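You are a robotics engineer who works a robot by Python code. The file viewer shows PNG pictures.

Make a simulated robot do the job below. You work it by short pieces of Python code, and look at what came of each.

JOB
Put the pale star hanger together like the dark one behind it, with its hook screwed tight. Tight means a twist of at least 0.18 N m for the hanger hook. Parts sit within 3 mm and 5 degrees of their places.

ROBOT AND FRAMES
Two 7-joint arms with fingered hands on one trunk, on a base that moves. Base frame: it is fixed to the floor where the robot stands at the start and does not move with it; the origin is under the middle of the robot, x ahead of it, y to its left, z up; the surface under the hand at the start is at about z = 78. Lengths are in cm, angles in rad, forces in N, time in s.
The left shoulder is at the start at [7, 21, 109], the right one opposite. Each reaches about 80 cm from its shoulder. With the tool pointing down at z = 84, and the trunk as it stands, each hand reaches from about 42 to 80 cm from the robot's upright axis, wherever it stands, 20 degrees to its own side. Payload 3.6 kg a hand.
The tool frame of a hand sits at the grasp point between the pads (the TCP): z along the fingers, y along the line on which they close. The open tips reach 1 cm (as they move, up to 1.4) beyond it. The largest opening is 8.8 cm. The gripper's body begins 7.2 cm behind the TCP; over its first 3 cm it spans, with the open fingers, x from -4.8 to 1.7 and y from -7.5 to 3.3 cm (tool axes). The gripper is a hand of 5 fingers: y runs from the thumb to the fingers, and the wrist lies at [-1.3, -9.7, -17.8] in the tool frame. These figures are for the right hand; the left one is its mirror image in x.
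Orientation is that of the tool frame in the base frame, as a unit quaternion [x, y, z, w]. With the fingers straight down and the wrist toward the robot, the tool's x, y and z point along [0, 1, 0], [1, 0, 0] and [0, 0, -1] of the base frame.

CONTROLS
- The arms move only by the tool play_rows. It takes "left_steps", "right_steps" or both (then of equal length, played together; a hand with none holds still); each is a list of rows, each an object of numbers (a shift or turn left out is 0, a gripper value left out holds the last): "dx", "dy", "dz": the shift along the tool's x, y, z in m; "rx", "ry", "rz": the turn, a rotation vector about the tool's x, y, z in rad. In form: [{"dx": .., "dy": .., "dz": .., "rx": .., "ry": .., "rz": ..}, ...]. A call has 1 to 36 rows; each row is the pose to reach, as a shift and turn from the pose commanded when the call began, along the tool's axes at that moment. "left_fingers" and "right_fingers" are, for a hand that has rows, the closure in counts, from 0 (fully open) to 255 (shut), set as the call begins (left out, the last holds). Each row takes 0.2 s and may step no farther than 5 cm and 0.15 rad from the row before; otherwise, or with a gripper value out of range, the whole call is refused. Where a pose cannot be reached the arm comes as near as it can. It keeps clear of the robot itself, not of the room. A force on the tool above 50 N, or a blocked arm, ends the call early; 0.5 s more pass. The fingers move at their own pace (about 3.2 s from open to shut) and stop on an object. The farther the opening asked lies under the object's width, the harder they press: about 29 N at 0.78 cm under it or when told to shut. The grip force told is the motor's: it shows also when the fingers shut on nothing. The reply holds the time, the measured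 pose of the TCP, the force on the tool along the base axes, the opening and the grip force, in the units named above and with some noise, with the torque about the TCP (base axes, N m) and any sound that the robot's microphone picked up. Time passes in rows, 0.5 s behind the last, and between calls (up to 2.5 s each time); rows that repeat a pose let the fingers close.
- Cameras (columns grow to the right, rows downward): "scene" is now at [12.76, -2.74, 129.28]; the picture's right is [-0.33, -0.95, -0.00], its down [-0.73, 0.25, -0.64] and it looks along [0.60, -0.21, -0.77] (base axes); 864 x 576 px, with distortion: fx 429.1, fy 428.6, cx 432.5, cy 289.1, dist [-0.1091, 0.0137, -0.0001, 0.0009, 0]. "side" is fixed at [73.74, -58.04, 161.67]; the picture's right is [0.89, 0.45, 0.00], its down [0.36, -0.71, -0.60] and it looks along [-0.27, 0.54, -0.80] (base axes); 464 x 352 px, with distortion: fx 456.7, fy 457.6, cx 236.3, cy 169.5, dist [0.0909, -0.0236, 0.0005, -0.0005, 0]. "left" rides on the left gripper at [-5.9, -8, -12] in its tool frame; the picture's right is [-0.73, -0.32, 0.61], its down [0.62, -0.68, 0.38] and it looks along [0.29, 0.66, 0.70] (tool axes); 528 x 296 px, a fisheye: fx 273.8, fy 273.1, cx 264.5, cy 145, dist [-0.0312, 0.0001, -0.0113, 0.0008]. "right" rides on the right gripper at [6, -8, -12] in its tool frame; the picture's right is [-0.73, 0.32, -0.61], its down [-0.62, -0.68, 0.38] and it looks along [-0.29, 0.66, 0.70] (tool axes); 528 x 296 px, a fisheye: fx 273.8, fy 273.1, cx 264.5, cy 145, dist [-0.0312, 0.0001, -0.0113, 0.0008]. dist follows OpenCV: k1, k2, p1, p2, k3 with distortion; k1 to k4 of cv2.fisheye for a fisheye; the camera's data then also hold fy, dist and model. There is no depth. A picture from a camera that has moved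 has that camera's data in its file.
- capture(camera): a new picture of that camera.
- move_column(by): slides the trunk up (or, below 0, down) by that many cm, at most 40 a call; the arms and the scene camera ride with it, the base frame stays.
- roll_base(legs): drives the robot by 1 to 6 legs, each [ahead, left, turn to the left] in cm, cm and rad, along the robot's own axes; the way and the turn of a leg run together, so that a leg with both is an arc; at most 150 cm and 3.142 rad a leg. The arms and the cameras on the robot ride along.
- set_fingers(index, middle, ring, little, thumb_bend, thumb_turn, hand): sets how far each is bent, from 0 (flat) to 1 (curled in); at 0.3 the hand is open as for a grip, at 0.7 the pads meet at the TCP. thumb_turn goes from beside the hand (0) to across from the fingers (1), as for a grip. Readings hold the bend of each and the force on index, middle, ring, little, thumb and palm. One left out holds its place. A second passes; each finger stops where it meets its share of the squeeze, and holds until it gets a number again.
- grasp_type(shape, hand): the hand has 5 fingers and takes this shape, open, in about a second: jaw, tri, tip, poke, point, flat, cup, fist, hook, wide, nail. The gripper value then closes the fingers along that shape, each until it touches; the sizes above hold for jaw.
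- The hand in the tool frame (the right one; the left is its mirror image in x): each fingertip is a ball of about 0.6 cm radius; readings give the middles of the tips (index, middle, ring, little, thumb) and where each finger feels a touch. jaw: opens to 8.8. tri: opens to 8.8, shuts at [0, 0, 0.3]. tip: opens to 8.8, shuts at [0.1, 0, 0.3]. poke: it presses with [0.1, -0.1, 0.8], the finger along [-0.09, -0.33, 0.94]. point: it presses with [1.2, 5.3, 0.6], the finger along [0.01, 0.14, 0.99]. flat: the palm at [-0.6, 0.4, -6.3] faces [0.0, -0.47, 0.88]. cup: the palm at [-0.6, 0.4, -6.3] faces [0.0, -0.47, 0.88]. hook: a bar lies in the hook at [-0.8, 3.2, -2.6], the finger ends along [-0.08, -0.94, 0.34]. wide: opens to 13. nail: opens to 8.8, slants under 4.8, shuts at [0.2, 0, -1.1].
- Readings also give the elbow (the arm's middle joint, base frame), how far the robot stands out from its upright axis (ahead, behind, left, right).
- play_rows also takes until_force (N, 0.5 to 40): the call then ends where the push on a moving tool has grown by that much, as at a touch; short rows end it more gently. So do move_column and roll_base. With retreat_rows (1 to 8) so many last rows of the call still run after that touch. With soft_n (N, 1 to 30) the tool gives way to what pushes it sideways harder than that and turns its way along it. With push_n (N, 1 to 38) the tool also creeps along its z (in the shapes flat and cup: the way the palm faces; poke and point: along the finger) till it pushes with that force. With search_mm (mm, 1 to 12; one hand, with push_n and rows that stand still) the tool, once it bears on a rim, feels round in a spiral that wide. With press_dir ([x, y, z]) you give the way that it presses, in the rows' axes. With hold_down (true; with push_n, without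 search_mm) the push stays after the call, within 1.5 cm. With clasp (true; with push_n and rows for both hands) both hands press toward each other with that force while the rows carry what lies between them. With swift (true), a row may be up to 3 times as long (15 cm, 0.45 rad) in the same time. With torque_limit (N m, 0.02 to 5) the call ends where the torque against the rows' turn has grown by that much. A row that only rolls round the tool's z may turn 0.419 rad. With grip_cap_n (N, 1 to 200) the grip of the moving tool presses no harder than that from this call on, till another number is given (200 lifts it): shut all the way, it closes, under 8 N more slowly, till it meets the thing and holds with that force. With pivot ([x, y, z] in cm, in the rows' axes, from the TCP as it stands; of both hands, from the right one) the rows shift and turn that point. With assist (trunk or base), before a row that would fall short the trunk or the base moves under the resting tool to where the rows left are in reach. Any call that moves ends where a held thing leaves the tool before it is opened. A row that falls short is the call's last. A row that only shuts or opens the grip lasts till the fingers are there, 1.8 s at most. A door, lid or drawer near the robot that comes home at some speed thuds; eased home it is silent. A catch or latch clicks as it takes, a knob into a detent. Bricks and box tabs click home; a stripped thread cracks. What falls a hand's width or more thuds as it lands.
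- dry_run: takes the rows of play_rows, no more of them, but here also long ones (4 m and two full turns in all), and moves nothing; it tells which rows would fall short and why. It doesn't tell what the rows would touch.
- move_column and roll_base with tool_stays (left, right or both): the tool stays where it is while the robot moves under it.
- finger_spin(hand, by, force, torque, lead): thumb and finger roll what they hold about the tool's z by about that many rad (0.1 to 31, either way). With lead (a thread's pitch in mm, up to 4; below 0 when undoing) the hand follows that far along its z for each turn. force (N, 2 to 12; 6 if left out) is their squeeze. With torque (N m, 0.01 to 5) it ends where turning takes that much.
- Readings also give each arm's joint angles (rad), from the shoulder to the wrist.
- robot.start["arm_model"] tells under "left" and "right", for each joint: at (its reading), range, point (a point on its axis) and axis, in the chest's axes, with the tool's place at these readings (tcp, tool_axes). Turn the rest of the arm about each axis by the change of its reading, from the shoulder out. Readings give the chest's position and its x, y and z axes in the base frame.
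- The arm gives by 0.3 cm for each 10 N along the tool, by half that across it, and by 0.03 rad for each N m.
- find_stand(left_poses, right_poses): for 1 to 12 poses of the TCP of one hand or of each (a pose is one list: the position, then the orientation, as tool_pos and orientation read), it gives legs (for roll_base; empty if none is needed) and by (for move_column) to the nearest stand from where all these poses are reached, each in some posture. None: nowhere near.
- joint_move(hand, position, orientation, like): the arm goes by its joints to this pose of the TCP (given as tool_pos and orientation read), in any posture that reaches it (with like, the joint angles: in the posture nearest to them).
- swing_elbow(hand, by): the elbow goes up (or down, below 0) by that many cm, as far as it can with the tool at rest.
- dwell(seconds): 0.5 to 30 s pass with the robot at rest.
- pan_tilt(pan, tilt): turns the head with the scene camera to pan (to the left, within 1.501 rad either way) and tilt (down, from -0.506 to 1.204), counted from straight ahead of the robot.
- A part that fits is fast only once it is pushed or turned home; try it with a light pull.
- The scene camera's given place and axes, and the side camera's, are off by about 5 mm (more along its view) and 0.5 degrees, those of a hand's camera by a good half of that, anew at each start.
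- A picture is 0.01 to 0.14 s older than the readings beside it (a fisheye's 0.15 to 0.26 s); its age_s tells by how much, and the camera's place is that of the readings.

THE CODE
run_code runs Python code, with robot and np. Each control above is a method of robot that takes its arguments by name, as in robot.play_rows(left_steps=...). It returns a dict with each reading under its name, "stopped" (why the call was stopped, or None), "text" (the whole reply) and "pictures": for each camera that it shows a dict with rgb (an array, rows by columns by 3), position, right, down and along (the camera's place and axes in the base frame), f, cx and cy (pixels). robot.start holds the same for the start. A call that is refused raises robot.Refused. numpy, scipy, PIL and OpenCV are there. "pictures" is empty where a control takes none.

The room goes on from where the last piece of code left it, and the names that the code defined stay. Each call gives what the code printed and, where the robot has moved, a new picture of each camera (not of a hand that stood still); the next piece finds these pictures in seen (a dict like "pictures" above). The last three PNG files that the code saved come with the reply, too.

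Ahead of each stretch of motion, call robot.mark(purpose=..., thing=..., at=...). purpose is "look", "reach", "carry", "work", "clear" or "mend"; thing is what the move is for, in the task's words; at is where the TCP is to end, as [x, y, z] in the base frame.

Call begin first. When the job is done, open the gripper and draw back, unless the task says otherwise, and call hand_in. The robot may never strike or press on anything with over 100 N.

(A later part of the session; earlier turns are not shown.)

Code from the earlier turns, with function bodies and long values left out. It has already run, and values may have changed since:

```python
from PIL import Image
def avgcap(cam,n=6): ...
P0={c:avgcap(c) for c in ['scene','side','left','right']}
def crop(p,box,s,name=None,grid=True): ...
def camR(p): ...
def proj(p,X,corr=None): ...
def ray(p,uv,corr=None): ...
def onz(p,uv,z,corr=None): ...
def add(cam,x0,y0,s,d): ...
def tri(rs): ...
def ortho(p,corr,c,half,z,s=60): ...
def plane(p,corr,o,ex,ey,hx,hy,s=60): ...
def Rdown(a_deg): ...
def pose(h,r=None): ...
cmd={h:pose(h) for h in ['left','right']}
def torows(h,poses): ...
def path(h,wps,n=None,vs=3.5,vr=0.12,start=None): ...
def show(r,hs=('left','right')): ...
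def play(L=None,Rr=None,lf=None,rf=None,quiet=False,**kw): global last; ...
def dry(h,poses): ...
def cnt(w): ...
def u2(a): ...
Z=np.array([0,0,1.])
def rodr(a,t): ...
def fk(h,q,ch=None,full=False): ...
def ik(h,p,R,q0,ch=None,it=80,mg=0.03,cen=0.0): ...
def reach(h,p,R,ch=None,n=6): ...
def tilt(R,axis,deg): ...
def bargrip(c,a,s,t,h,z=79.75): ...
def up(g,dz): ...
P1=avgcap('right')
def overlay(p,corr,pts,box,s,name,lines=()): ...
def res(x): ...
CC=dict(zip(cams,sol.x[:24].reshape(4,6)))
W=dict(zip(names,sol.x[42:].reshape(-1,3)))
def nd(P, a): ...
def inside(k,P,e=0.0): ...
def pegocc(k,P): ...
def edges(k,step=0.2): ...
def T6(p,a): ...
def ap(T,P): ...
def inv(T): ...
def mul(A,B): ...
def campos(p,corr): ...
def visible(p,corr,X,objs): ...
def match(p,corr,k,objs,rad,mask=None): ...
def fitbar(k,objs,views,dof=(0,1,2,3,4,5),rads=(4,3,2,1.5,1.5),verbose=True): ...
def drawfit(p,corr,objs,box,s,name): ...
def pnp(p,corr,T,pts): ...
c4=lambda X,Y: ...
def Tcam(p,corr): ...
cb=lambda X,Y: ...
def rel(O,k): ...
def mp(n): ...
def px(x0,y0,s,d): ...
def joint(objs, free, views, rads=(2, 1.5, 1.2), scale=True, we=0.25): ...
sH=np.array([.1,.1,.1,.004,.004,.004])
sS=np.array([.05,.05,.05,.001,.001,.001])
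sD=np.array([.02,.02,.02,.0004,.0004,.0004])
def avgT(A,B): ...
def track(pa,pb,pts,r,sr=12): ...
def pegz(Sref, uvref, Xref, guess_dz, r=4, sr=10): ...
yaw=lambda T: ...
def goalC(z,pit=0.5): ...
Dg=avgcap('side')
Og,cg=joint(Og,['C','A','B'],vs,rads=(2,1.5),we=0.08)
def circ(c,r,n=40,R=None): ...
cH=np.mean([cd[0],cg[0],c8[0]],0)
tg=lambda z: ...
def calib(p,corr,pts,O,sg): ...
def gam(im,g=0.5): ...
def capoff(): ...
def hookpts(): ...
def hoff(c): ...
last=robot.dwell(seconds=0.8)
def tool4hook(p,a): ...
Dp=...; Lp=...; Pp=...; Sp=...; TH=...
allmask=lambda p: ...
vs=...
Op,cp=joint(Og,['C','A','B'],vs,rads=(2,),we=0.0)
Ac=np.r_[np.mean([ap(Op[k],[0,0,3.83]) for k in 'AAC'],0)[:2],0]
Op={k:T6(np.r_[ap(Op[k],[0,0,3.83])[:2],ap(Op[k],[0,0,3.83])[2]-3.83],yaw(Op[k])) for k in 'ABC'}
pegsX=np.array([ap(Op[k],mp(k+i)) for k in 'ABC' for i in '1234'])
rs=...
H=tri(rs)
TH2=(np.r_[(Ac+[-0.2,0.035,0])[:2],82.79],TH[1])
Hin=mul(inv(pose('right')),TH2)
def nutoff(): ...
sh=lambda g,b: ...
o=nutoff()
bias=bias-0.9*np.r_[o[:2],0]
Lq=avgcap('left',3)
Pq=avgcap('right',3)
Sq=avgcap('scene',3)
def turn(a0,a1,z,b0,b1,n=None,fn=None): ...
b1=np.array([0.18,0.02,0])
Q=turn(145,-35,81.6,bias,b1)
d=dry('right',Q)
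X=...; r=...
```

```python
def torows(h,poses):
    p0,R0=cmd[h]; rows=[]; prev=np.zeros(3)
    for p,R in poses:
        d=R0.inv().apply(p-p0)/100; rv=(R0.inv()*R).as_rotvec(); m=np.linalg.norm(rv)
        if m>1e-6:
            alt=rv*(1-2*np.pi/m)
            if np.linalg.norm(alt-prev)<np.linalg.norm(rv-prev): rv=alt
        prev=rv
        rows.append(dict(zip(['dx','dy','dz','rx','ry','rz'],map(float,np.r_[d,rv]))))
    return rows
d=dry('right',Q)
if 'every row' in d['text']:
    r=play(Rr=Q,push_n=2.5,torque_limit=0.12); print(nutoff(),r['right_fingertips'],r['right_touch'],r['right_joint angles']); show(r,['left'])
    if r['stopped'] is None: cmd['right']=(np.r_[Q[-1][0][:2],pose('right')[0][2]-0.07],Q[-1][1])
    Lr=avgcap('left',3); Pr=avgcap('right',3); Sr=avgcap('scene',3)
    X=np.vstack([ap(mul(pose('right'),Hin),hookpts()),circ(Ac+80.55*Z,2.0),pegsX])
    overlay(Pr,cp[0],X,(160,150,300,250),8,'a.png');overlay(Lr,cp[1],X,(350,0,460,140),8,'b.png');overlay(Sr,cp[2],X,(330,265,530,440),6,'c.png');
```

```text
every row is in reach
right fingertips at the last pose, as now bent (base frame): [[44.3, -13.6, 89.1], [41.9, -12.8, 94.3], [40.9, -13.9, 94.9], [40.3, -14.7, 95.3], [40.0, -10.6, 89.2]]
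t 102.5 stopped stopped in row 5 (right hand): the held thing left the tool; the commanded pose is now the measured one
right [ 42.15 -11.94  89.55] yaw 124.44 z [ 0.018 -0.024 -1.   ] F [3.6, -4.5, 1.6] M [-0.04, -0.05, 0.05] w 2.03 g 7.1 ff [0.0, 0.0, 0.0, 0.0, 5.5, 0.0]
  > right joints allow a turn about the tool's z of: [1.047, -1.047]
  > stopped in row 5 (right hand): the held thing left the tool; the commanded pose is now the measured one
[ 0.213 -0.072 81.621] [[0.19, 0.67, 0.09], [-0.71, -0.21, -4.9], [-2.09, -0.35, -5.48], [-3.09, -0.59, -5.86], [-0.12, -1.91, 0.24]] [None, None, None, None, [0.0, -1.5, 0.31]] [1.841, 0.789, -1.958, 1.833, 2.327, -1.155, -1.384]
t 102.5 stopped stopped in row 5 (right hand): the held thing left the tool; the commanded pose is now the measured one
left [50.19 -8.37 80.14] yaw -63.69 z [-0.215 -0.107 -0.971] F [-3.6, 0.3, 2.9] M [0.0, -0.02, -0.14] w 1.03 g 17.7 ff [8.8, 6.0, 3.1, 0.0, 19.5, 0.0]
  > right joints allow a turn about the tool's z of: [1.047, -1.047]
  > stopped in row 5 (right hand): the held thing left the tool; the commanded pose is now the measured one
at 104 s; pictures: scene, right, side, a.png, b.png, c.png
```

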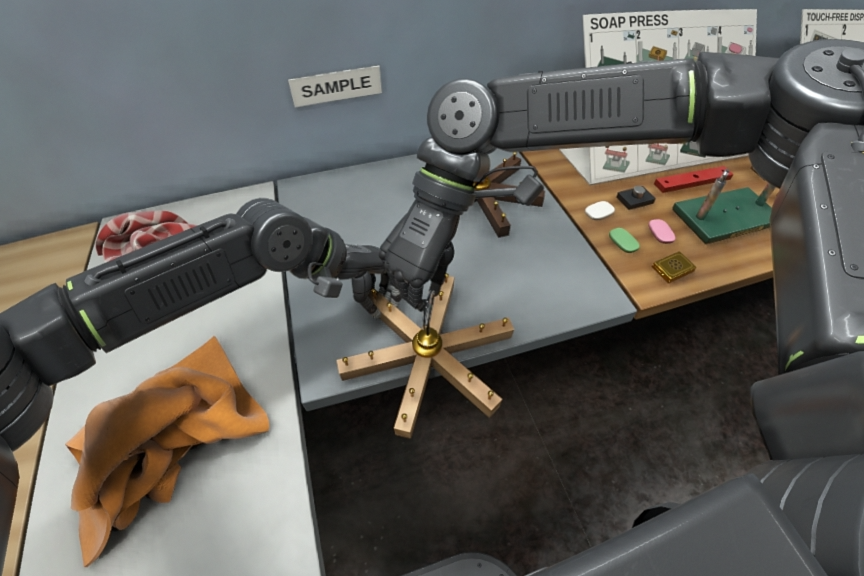

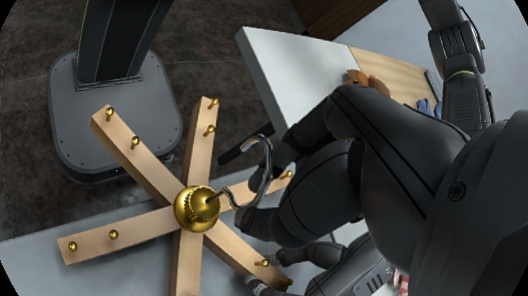

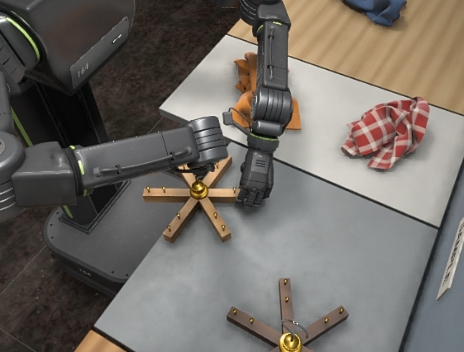

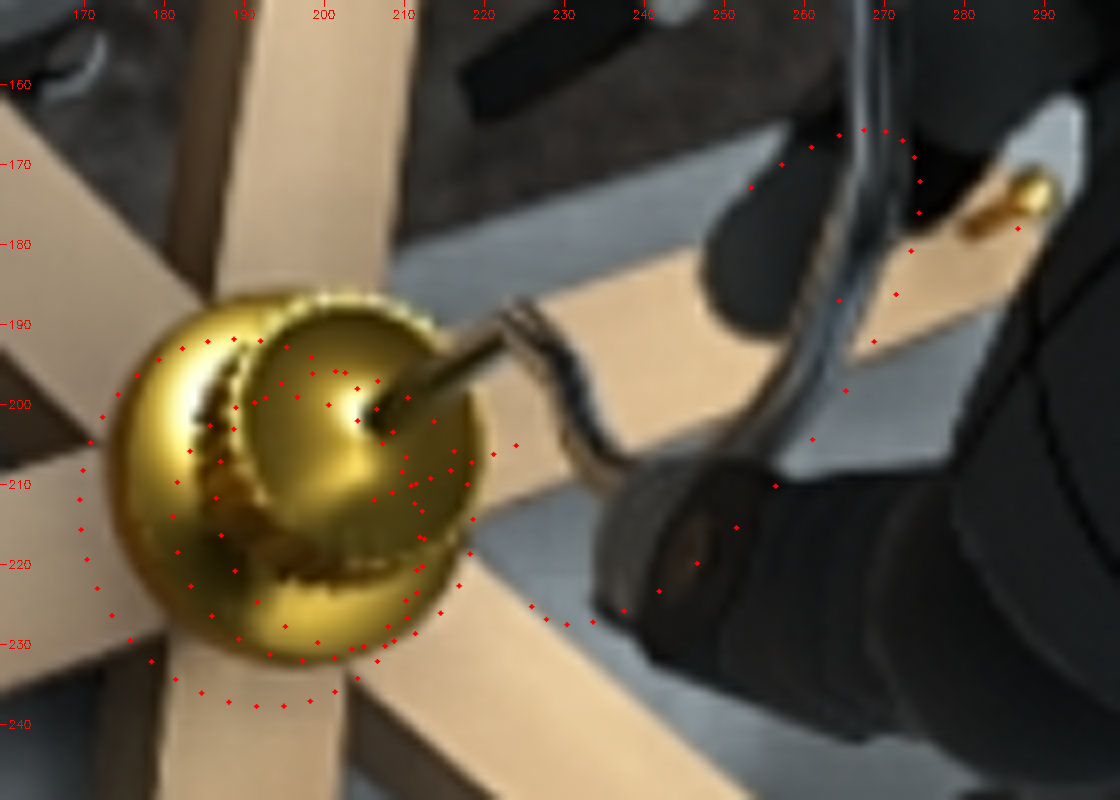

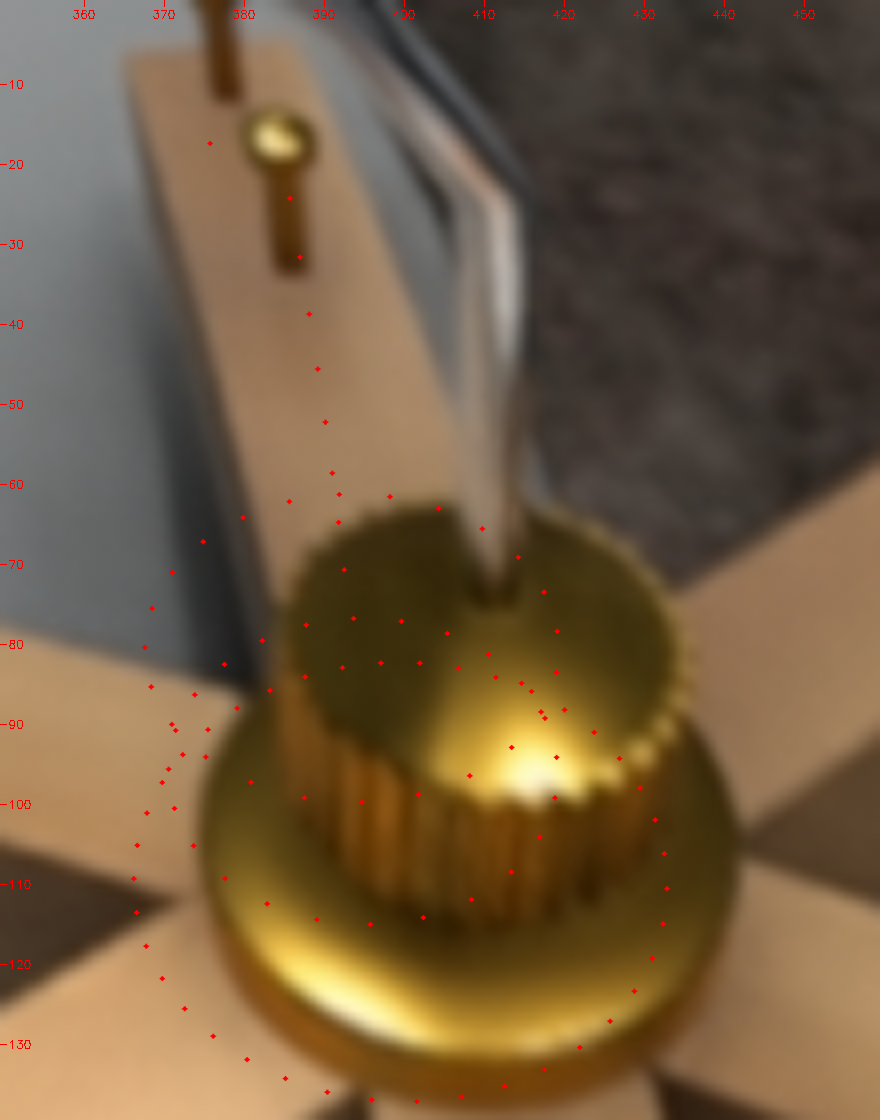

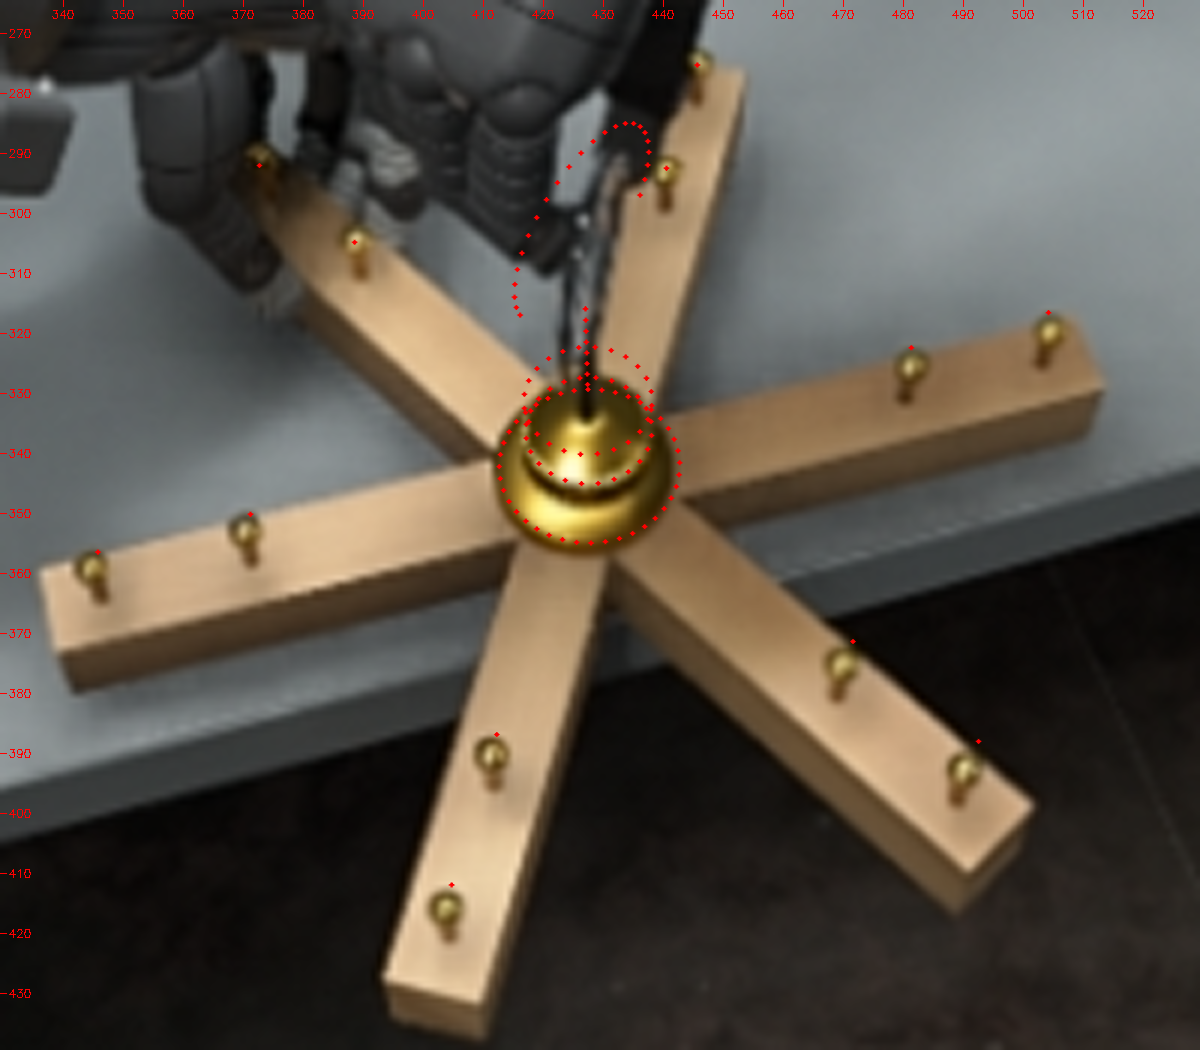

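```python
robot.mark(purpose='mend',thing='hanger hook, grip slipped',at=list(map(float,pose('right')[0])))
r=play(Rr=[cmd['right']]*2,rf=cnt(6.4)); show(r,['left']); print(r['right_fingertips'],r['left_fingertips'])
Lr=avgcap('left'); Pr=avgcap('right'); Sr=avgcap('scene'); Dr=avgcap('side')
X=np.vstack([ap(T6(Ac+81.65*Z,150),hookpts()),circ(Ac+80.55*Z,2.0),pegsX])
overlay(Pr,cp[0],X,(60,80,330,296),4,'a.png');overlay(Lr,cp[1],X,(228,0,528,296),4,'b.png');overlay(Sr,cp[2],X,(330,265,530,440),6,'c.png');
```

```text
t 105.3 stopped None
right [ 42.16 -11.92  89.56] yaw 124.70 z [ 0.015 -0.029 -0.999] F [-1.1, -0.4, -0.5] M [-0.01, -0.01, -0.02] w 6.46 g 0.1 ff [0.0, 0.1, 0.0, 0.0, 0.0, 0.0]
  > right joints allow a turn about the tool's z of: [1.047, -1.047]
t 105.3 stopped None
left [50.06 -8.27 80.14] yaw -63.57 z [-0.22  -0.107 -0.97 ] F [0.1, 1.4, -1.0] M [-0.03, 0.0, -0.09] w 0.99 g 18.6 ff [10.1, 5.3, 2.2, 0.1, 18.2, 0.0]
  > right joints allow a turn about the tool's z of: [1.047, -1.047]
[[0.04, 3.78, 0.29], [-0.71, -0.32, -4.07], [-2.1, -0.61, -4.62], [-3.05, -0.74, -5.14], [0.03, -3.91, 0.31]] [[-0.69, 1.03, 0.45], [1.0, 0.96, 0.31], [2.36, 1.02, 0.06], [3.51, 0.53, -1.1], [-0.06, -1.74, 0.29]]
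at 105 s; pictures: scene, right, side, a.png, b.png, c.png
```

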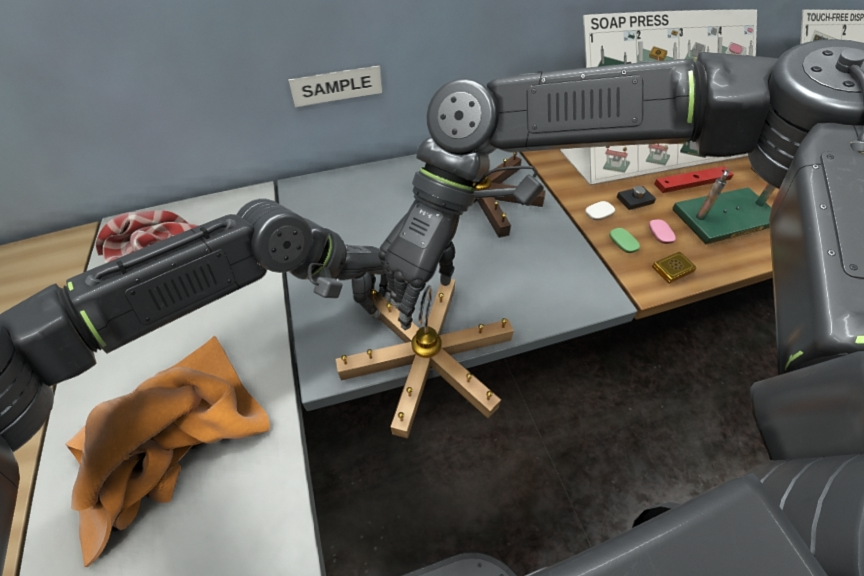

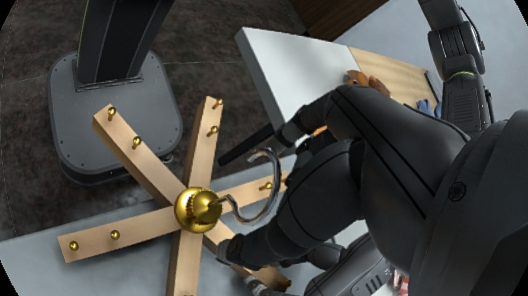

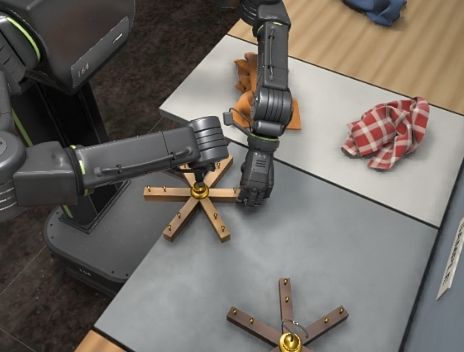

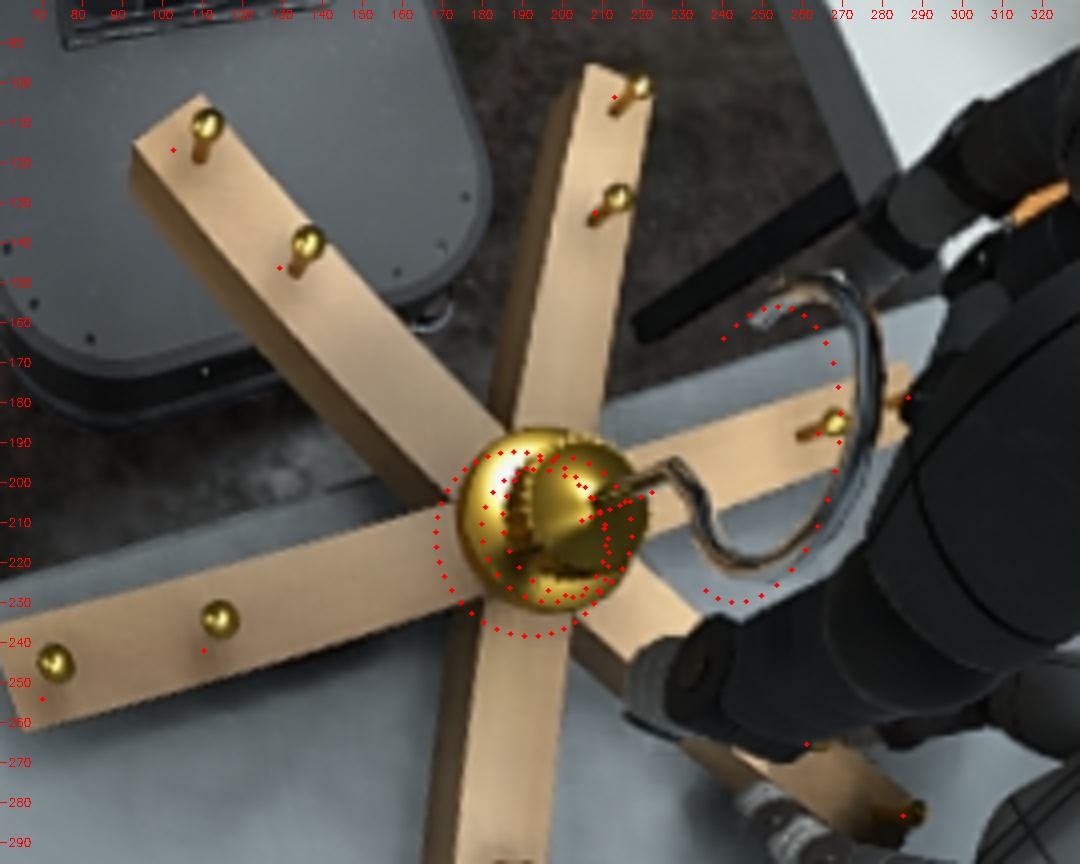

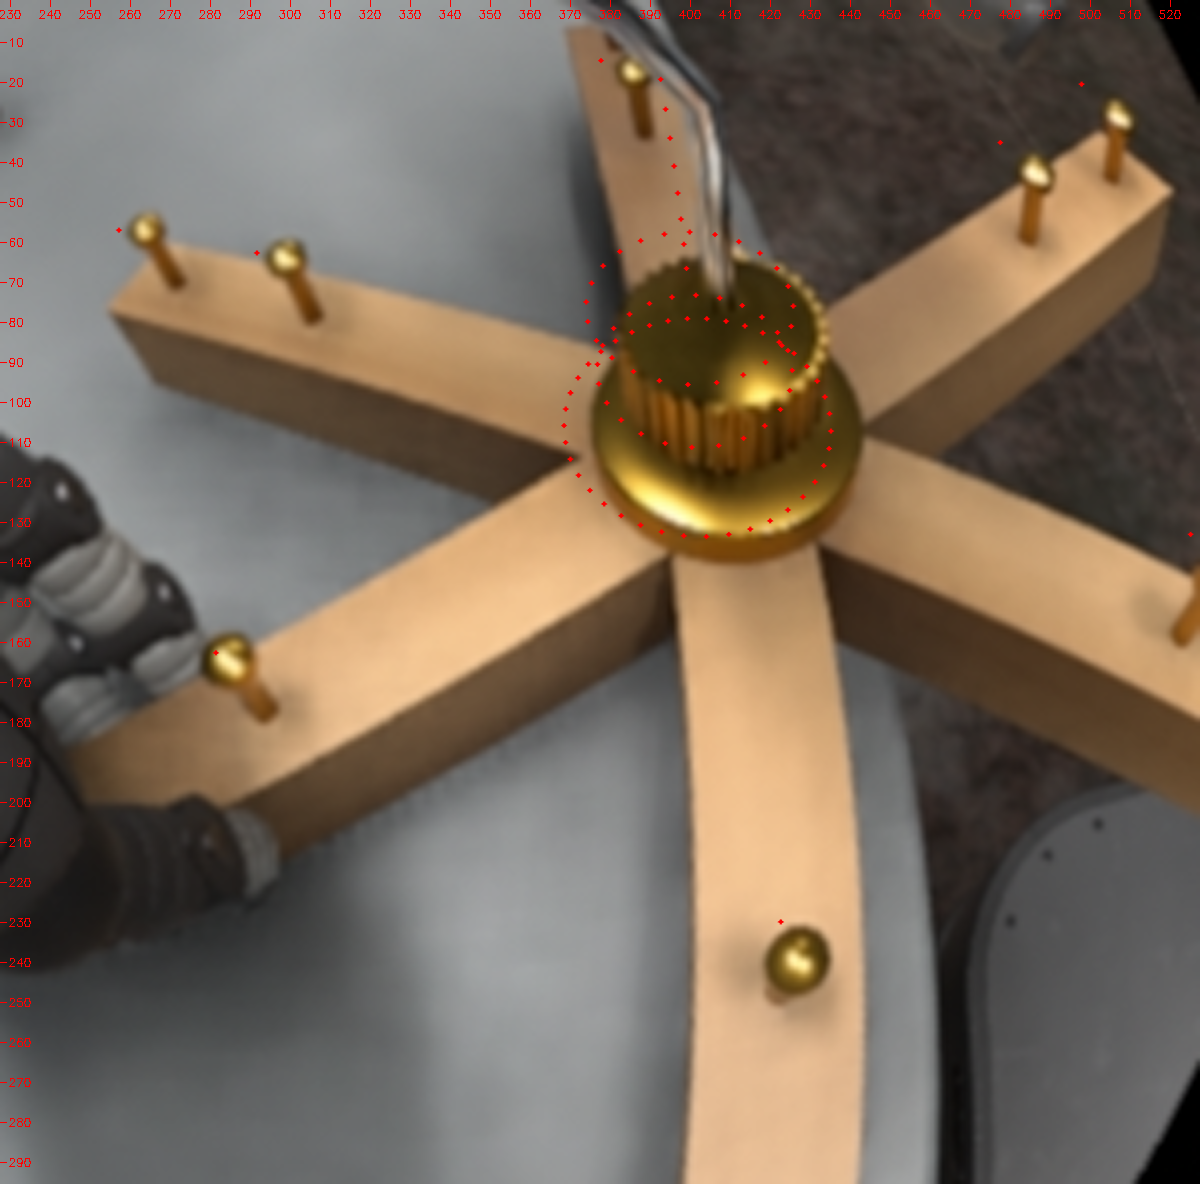

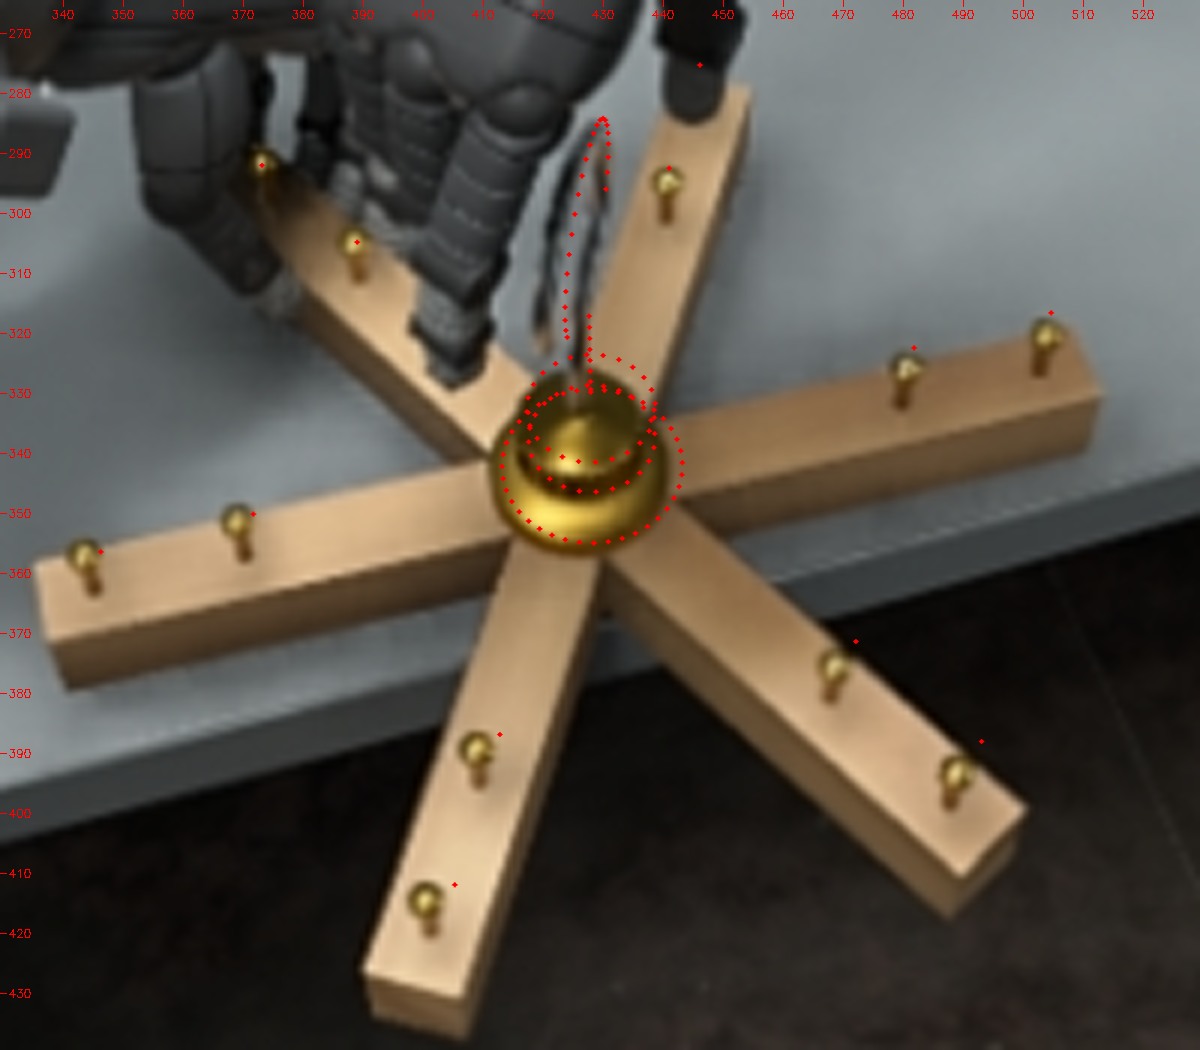

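```python
vs=[dict(p=Pr,corr=cp[0],mask=allmask(Pp),sig=sH*1.5,pts=px(60,80,4,dict(C1=(208,124),C2=(309,242),B1=(640,87),B2=(619,197),A3=(219,618),A4=(55,663),A2=(836,423)))),
    dict(p=Lr,corr=cp[1],mask=allmask(Lp),sig=sH*1.5,pts=px(228,0,4,dict(B4=(146,230),B3=(286,257),A3=(633,72),C1=(1117,115),C2=(1035,173),C3=(228,659),A2=(798,960)))),
    dict(p=Sr,corr=cp[2],mask=allmask(Sp),sig=sS*.4,pts=px(330,265,6,dict(A1=(85,556),A2=(237,521),A3=(907,368),A4=(1047,335),B1=(426,901),B2=(476,749),B3=(668,182),C1=(957,772),C2=(835,665),C3=(354,244),C4=(262,162)))),
    dict(p=Dr,corr=CC['side'],mask=allmask(Dp),sig=sD,pts=track(Dg,Dr,px(130,140,8,dict(A3=(399,613),A4=(324,712),B3=(691,612),B4=(752,711),C1=(148,400),C2=(274,400))),4,6))]
Or,cr=joint(Op,['C','A','B'],vs,rads=(2,),we=0.0)
for k in 'ABC': print(k,ap(Or[k],[0,0,3.83]),Or[k][1].as_euler('ZYX',degrees=True))
Ac=np.r_[np.mean([ap(Or[k],[0,0,3.83]) for k in 'AAC'],0)[:2],0]; print(Ac)
X=np.vstack([ap(T6(Ac+81.65*Z,147),hookpts()),circ(Ac+80.58*Z,2.0)])
overlay(Pr,cr[0],X,(165,135,300,240),8,'a.png');overlay(Lr,cr[1],X,(350,0,460,145),8,'b.png');overlay(Sr,cr[2],X,(400,275,452,360),14,'c.png');
```

```text
scale [-0.  0.]
dcorr [-0.11   0.052  0.039  0.    -0.003  0.001] {'C1': [-0.2, -0.1], 'C2': [-0.1, 0.1], 'B1': [0.1, -0.1], 'B2': [0.0, 0.3], 'A3': [0.3, 0.1], 'A4': [0.0, -0.2], 'A2': [-0.0, -0.0]}
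dcorr [-0.113 -0.037 -0.048  0.003  0.    -0.   ] {'B4': [-0.0, -0.1], 'B3': [0.0, 0.1], 'A3': [0.0, -0.0], 'C1': [0.0, 0.2], 'C2': [0.0, -0.3], 'C3': [-0.0, 0.1], 'A2': [-0.0, -0.1]}
dcorr [-0.006 -0.    -0.     0.    -0.    -0.   ] {'A1': [-0.2, 0.0], 'A2': [0.0, 0.1], 'A3': [-0.2, -0.1], 'A4': [-0.2, -0.0], 'B1': [0.0, -0.0], 'B2': [0.1, 0.2], 'B3': [0.0, 0.0], 'C1': [-0.0, -0.0], 'C2': [0.0, 0.1], 'C3': [-0.0, -0.2], 'C4': [0.1, -0.0]}
dcorr [-0.005  0.002 -0.001 -0.    -0.     0.   ] {'A3': [-4.8, 3.6], 'A4': [-4.6, 3.2], 'B3': [-3.5, -7.5], 'B4': [0.3, 0.1], 'C1': [0.1, -0.2], 'C2': [0.2, -0.1]}
A [ 41.925 -11.778  81.995] [85.817  0.051 -4.243]
B [ 41.901 -11.806  81.978] [-34.82   -0.156  -1.094]
C [ 41.908 -11.825  82.027] [25.056 -0.637 -5.85 ]
[ 41.919 -11.794   0.   ]
at 105 s; pictures: a.png, b.png, c.png
```

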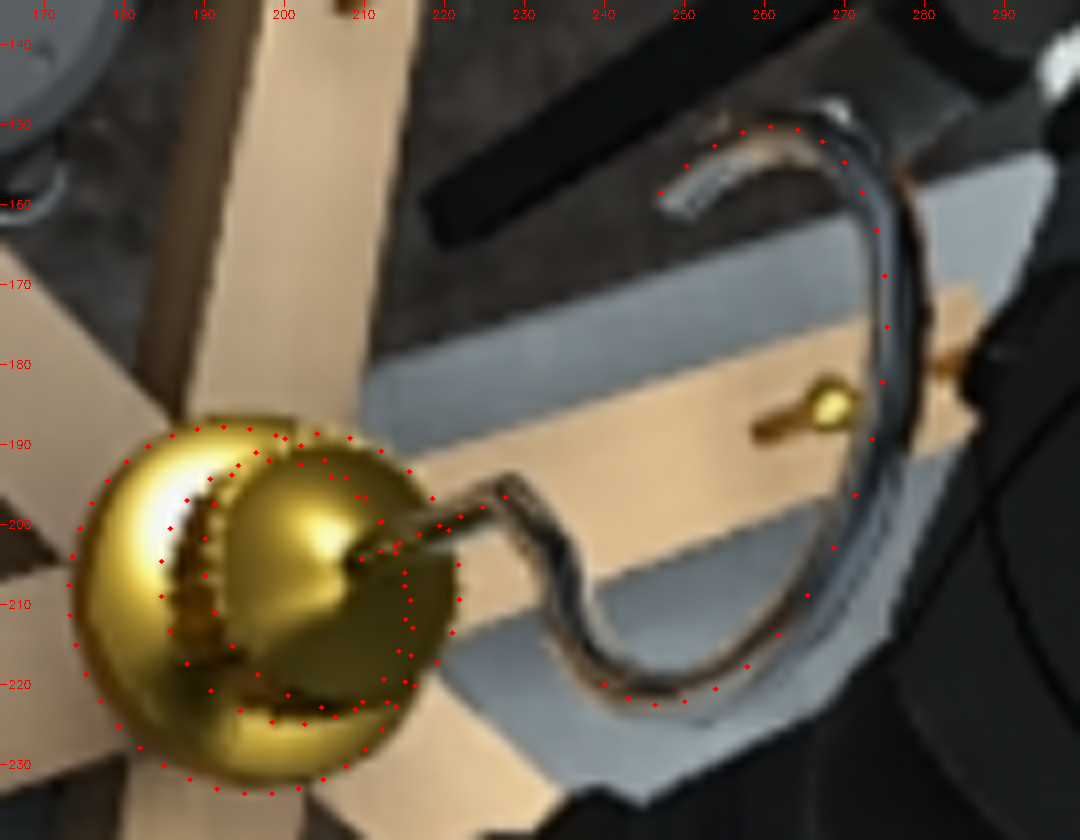

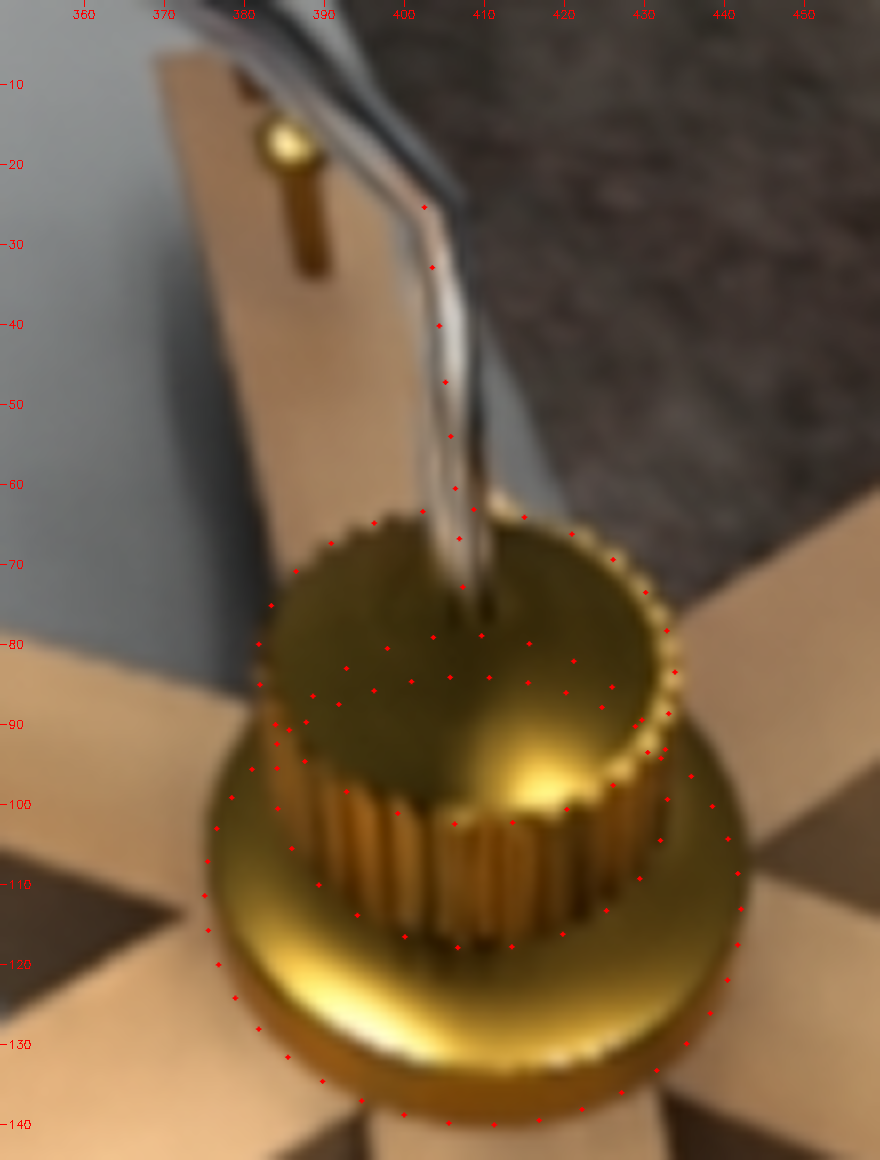

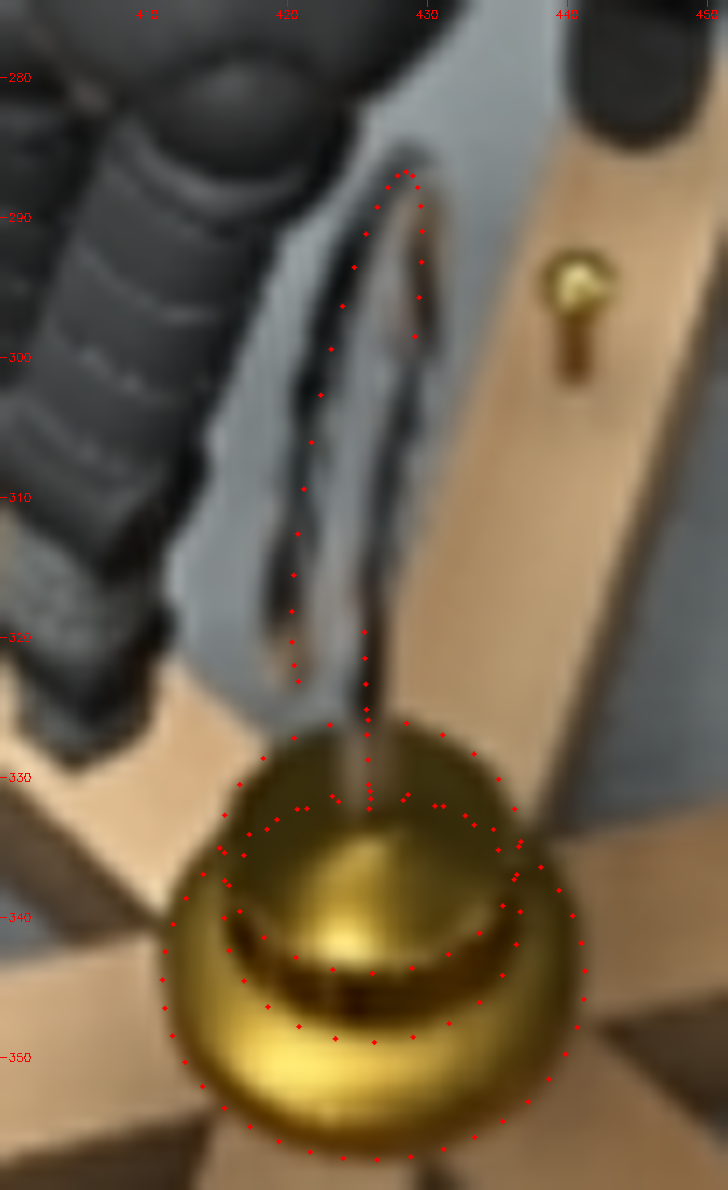

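```python
def fork(p,a):
    R=Rdown(a); return (np.array(p,float)-R.apply([0.03,-0.05,0]),R)
b0=np.zeros(3)
for a0 in [165,172,178,185]:
    Q=path('right',[fork(Ac+89.4*Z,140),fork(Ac+89.4*Z,a0)],n=9)
    d=robot.dry_run(right_steps=torows('right',Q+[fork(Ac+89.4*Z,a) for a in np.linspace(a0,-40,14)]+[fork(Ac+92.4*Z,a) for a in np.linspace(-30,a0,12)])); print(a0,d['text'].split('\n')[0])
q=np.array(last['right_joint angles'])
for a in range(125,190,10):
    q,e,er=ik('right',*fork(Ac+89.4*Z,a),q); print(a,q,round(e,2),fk('right',q,full=True)[2][3])
# height of the sample's nut
Sc_=np.mean([W['SW1']+W['NE1'],W['SW2']+W['NE2'],W['W1']+W['E1'],W['W2']+W['E2']],0)/2; Sc_[2]=0; print(Sc_)
X=np.vstack([circ(Sc_+81.37*Z,1.38,24),circ(Sc_+82.57*Z,1.38,24),circ(Sc_+80.57*Z,2.0,24),[Sc_+83.07*Z]])
Image.fromarray(np.hstack([overlay(P0['scene'],CC['scene'],X,(462,160,498,196),14,None),overlay(P1,CC['right'],X,(180,260,216,296),14,None),overlay(P0['left'],CC['left'],X,(466,0,502,36),14,None)])).save('a.png')
```

```text
165 every row is in reach
172 every row is in reach
178 right hand would fall short: row 35 (row 35: joint 3, 5, 6 at its end (1 is at the shoulder); short by 0.2 cm and 0.052 rad; the last pose is in reach with the trunk moved by 5.0 cm; with assist the robot looks for a place from which the rows are in reach)
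185 right hand would fall short: row 35 (row 35: joint 3, 5, 6 at its end (1 is at the shoulder); short by 0.2 cm and 0.175 rad; the last pose is in reach with the trunk moved by 5.0 cm; with assist the robot looks for a place from which the rows are in reach)
125 [ 1.838  0.778 -1.978  1.806  2.372 -1.153 -1.437] 0.0 [ 30.156 -40.703 114.072]
135 [ 1.815  0.727 -1.955  1.749  2.385 -1.265 -1.577] 0.0 [ 31.211 -39.443 113.857]
145 [ 1.799  0.675 -1.939  1.699  2.384 -1.371 -1.708] 0.0 [ 32.191 -38.113 113.718]
155 [ 1.923  0.568 -2.125  1.658  2.5   -1.384 -1.936] 0.0 [ 33.011 -35.495 116.884]
165 [ 2.046  0.431 -2.322  1.627  2.632 -1.384 -2.187] 0.01 [ 33.458 -31.939 120.322]
175 [ 2.143  0.276 -2.497  1.606  2.753 -1.384 -2.442] 0.01 [ 33.44  -27.752 123.224]
185 [ 2.176  0.208 -2.536  1.627  2.738 -1.384 -2.584] 0.39 [ 33.305 -25.768 124.227]
[ 71.306 -32.164   0.   ]
at 105 s; pictures: scene, side, a.png
```

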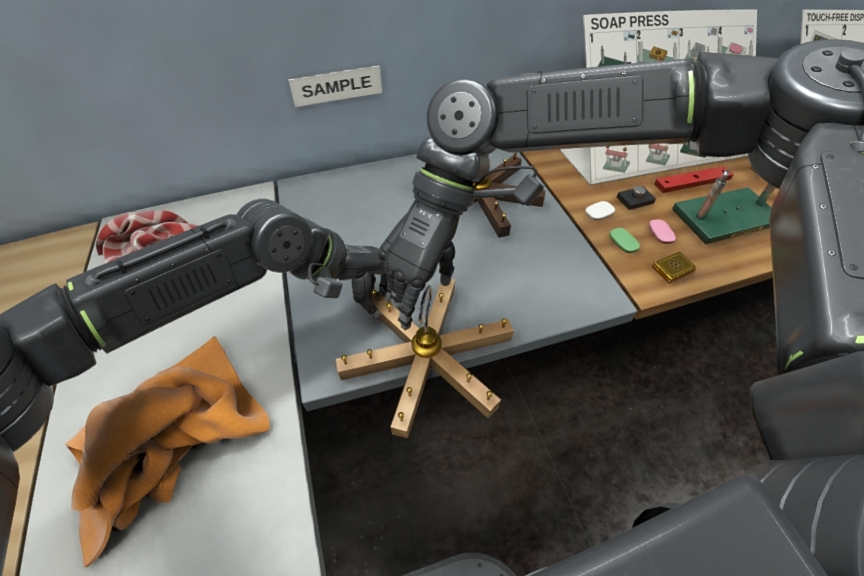

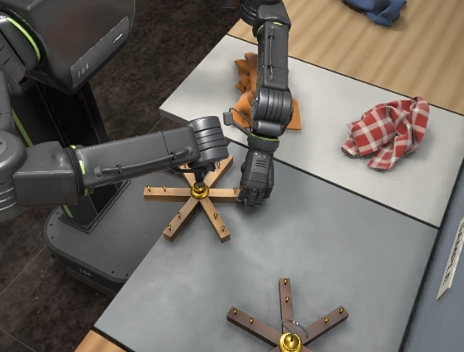

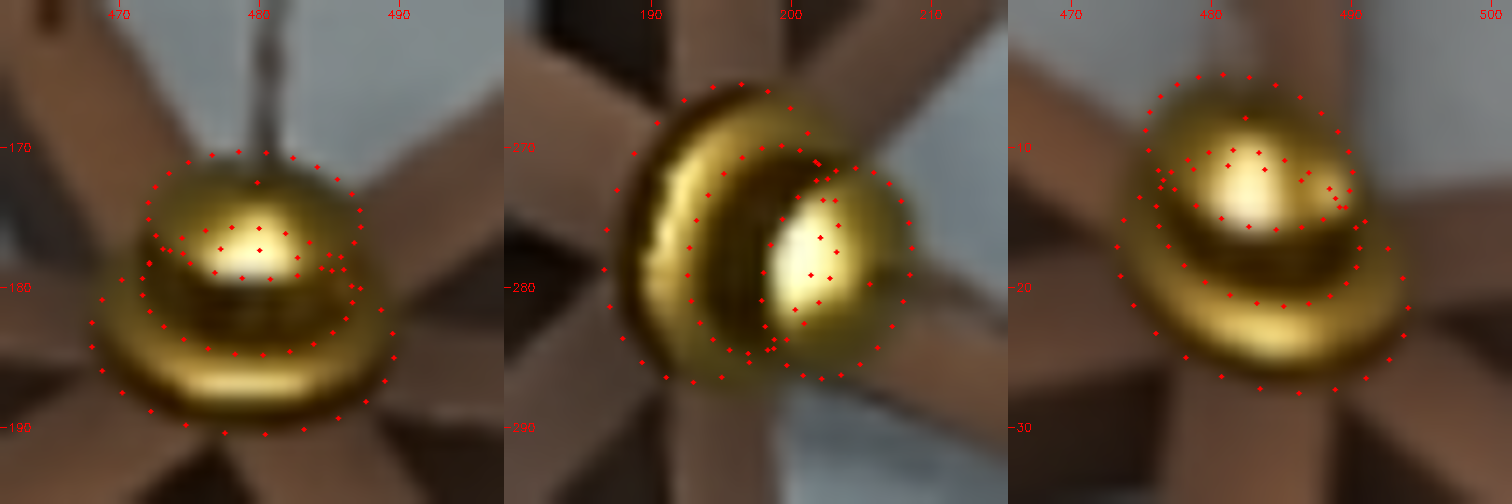

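```python
cmd['left']=pose('left')
robot.mark(purpose='work',thing='star hanger, held down by the left hand',at=list(map(float,cmd['left'][0]-0.3*Z)))
r=play(L=[cmd['left']]*5,push_n=7,hold_down=True,press_dir=list(map(float,cmd['left'][1].inv().apply(-Z)))); print(r['left_fingertips'])
robot.mark(purpose='reach',thing='hanger hook',at=list(map(float,Ac+89.4*Z)))
Q=path('right',[fork(Ac+89.45*Z,134),fork(Ac+89.4*Z,176)],n=9)
d=dry('right',Q)
if 'every row' in d['text']:
    r=play(Rr=Q,until_force=4); print(r['right_joint angles'],hoff(Ac+89.2*Z)); show(r,['left'])
Ls=avgcap('left',3); Ps=avgcap('right',3); Ss=avgcap('scene',3)
pegsX=np.array([ap(Or[k],mp(k+i)) for k in 'ABC' for i in '1234'])
X=np.vstack([ap(T6(Ac+81.68*Z,144.5),hookpts()),circ(Ac+80.55*Z,2.0),pegsX,ap(pose('right'),np.array(r['right_fingertips'])[[0,4]])])
overlay(Ps,cr[0],X,(60,80,330,296),4,'a.png');overlay(Ls,cr[1],X,(228,0,528,296),4,'b.png');overlay(Ss,cr[2],X,(330,265,530,440),6,'c.png');
```

```text
t 106.5 stopped None
left [50.11 -8.33 79.94] yaw -63.80 z [-0.216 -0.107 -0.971] F [-3.4, 1.0, 7.9] M [0.01, 0.01, -0.17] w 1.05 g 18.1 ff [10.6, 5.9, 1.8, 0.0, 20.1, 0.1]
  > left joints allow a turn about the tool's z of: [1.047, -0.873]
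[[-0.27, 0.9, 0.23], [1.0, 0.96, 0.31], [2.36, 1.02, 0.06], [3.51, 0.53, -1.1], [-0.01, -1.67, 0.26]]
every row is in reach
right fingertips at the last pose, as now bent (base frame): [[37.9, -11.5, 89.1], [42.1, -11.1, 93.3], [42.5, -9.7, 93.9], [42.6, -8.7, 94.5], [45.6, -12.0, 89.0]]
t 109.8 stopped None
right [ 41.76 -11.78  89.28] yaw 176.19 z [-0.003  0.    -1.   ] F [-0.1, 0.3, 0.3] M [0.02, 0.0, 0.02] w 6.47 g 0.0 ff [0.0, 0.0, 0.0, 0.1, 0.0, 0.0]
  > right joints allow a turn about the tool's z of: [1.745, -0.175]
[2.112, 0.323, -2.426, 1.621, 2.683, -1.41, -2.393] [ 0.003 -0.16   0.08 ]
t 109.8 stopped None
left [50.11 -8.33 79.95] yaw -63.69 z [-0.217 -0.108 -0.97 ] F [-0.5, 0.0, 6.8] M [0.06, 0.0, -0.09] w 1.03 g 17.9 ff [10.5, 6.3, 1.6, 0.0, 19.6, 0.1]
  > right joints allow a turn about the tool's z of: [1.745, -0.175]
at 110 s; pictures: scene, right, side, a.png, b.png, c.png
```

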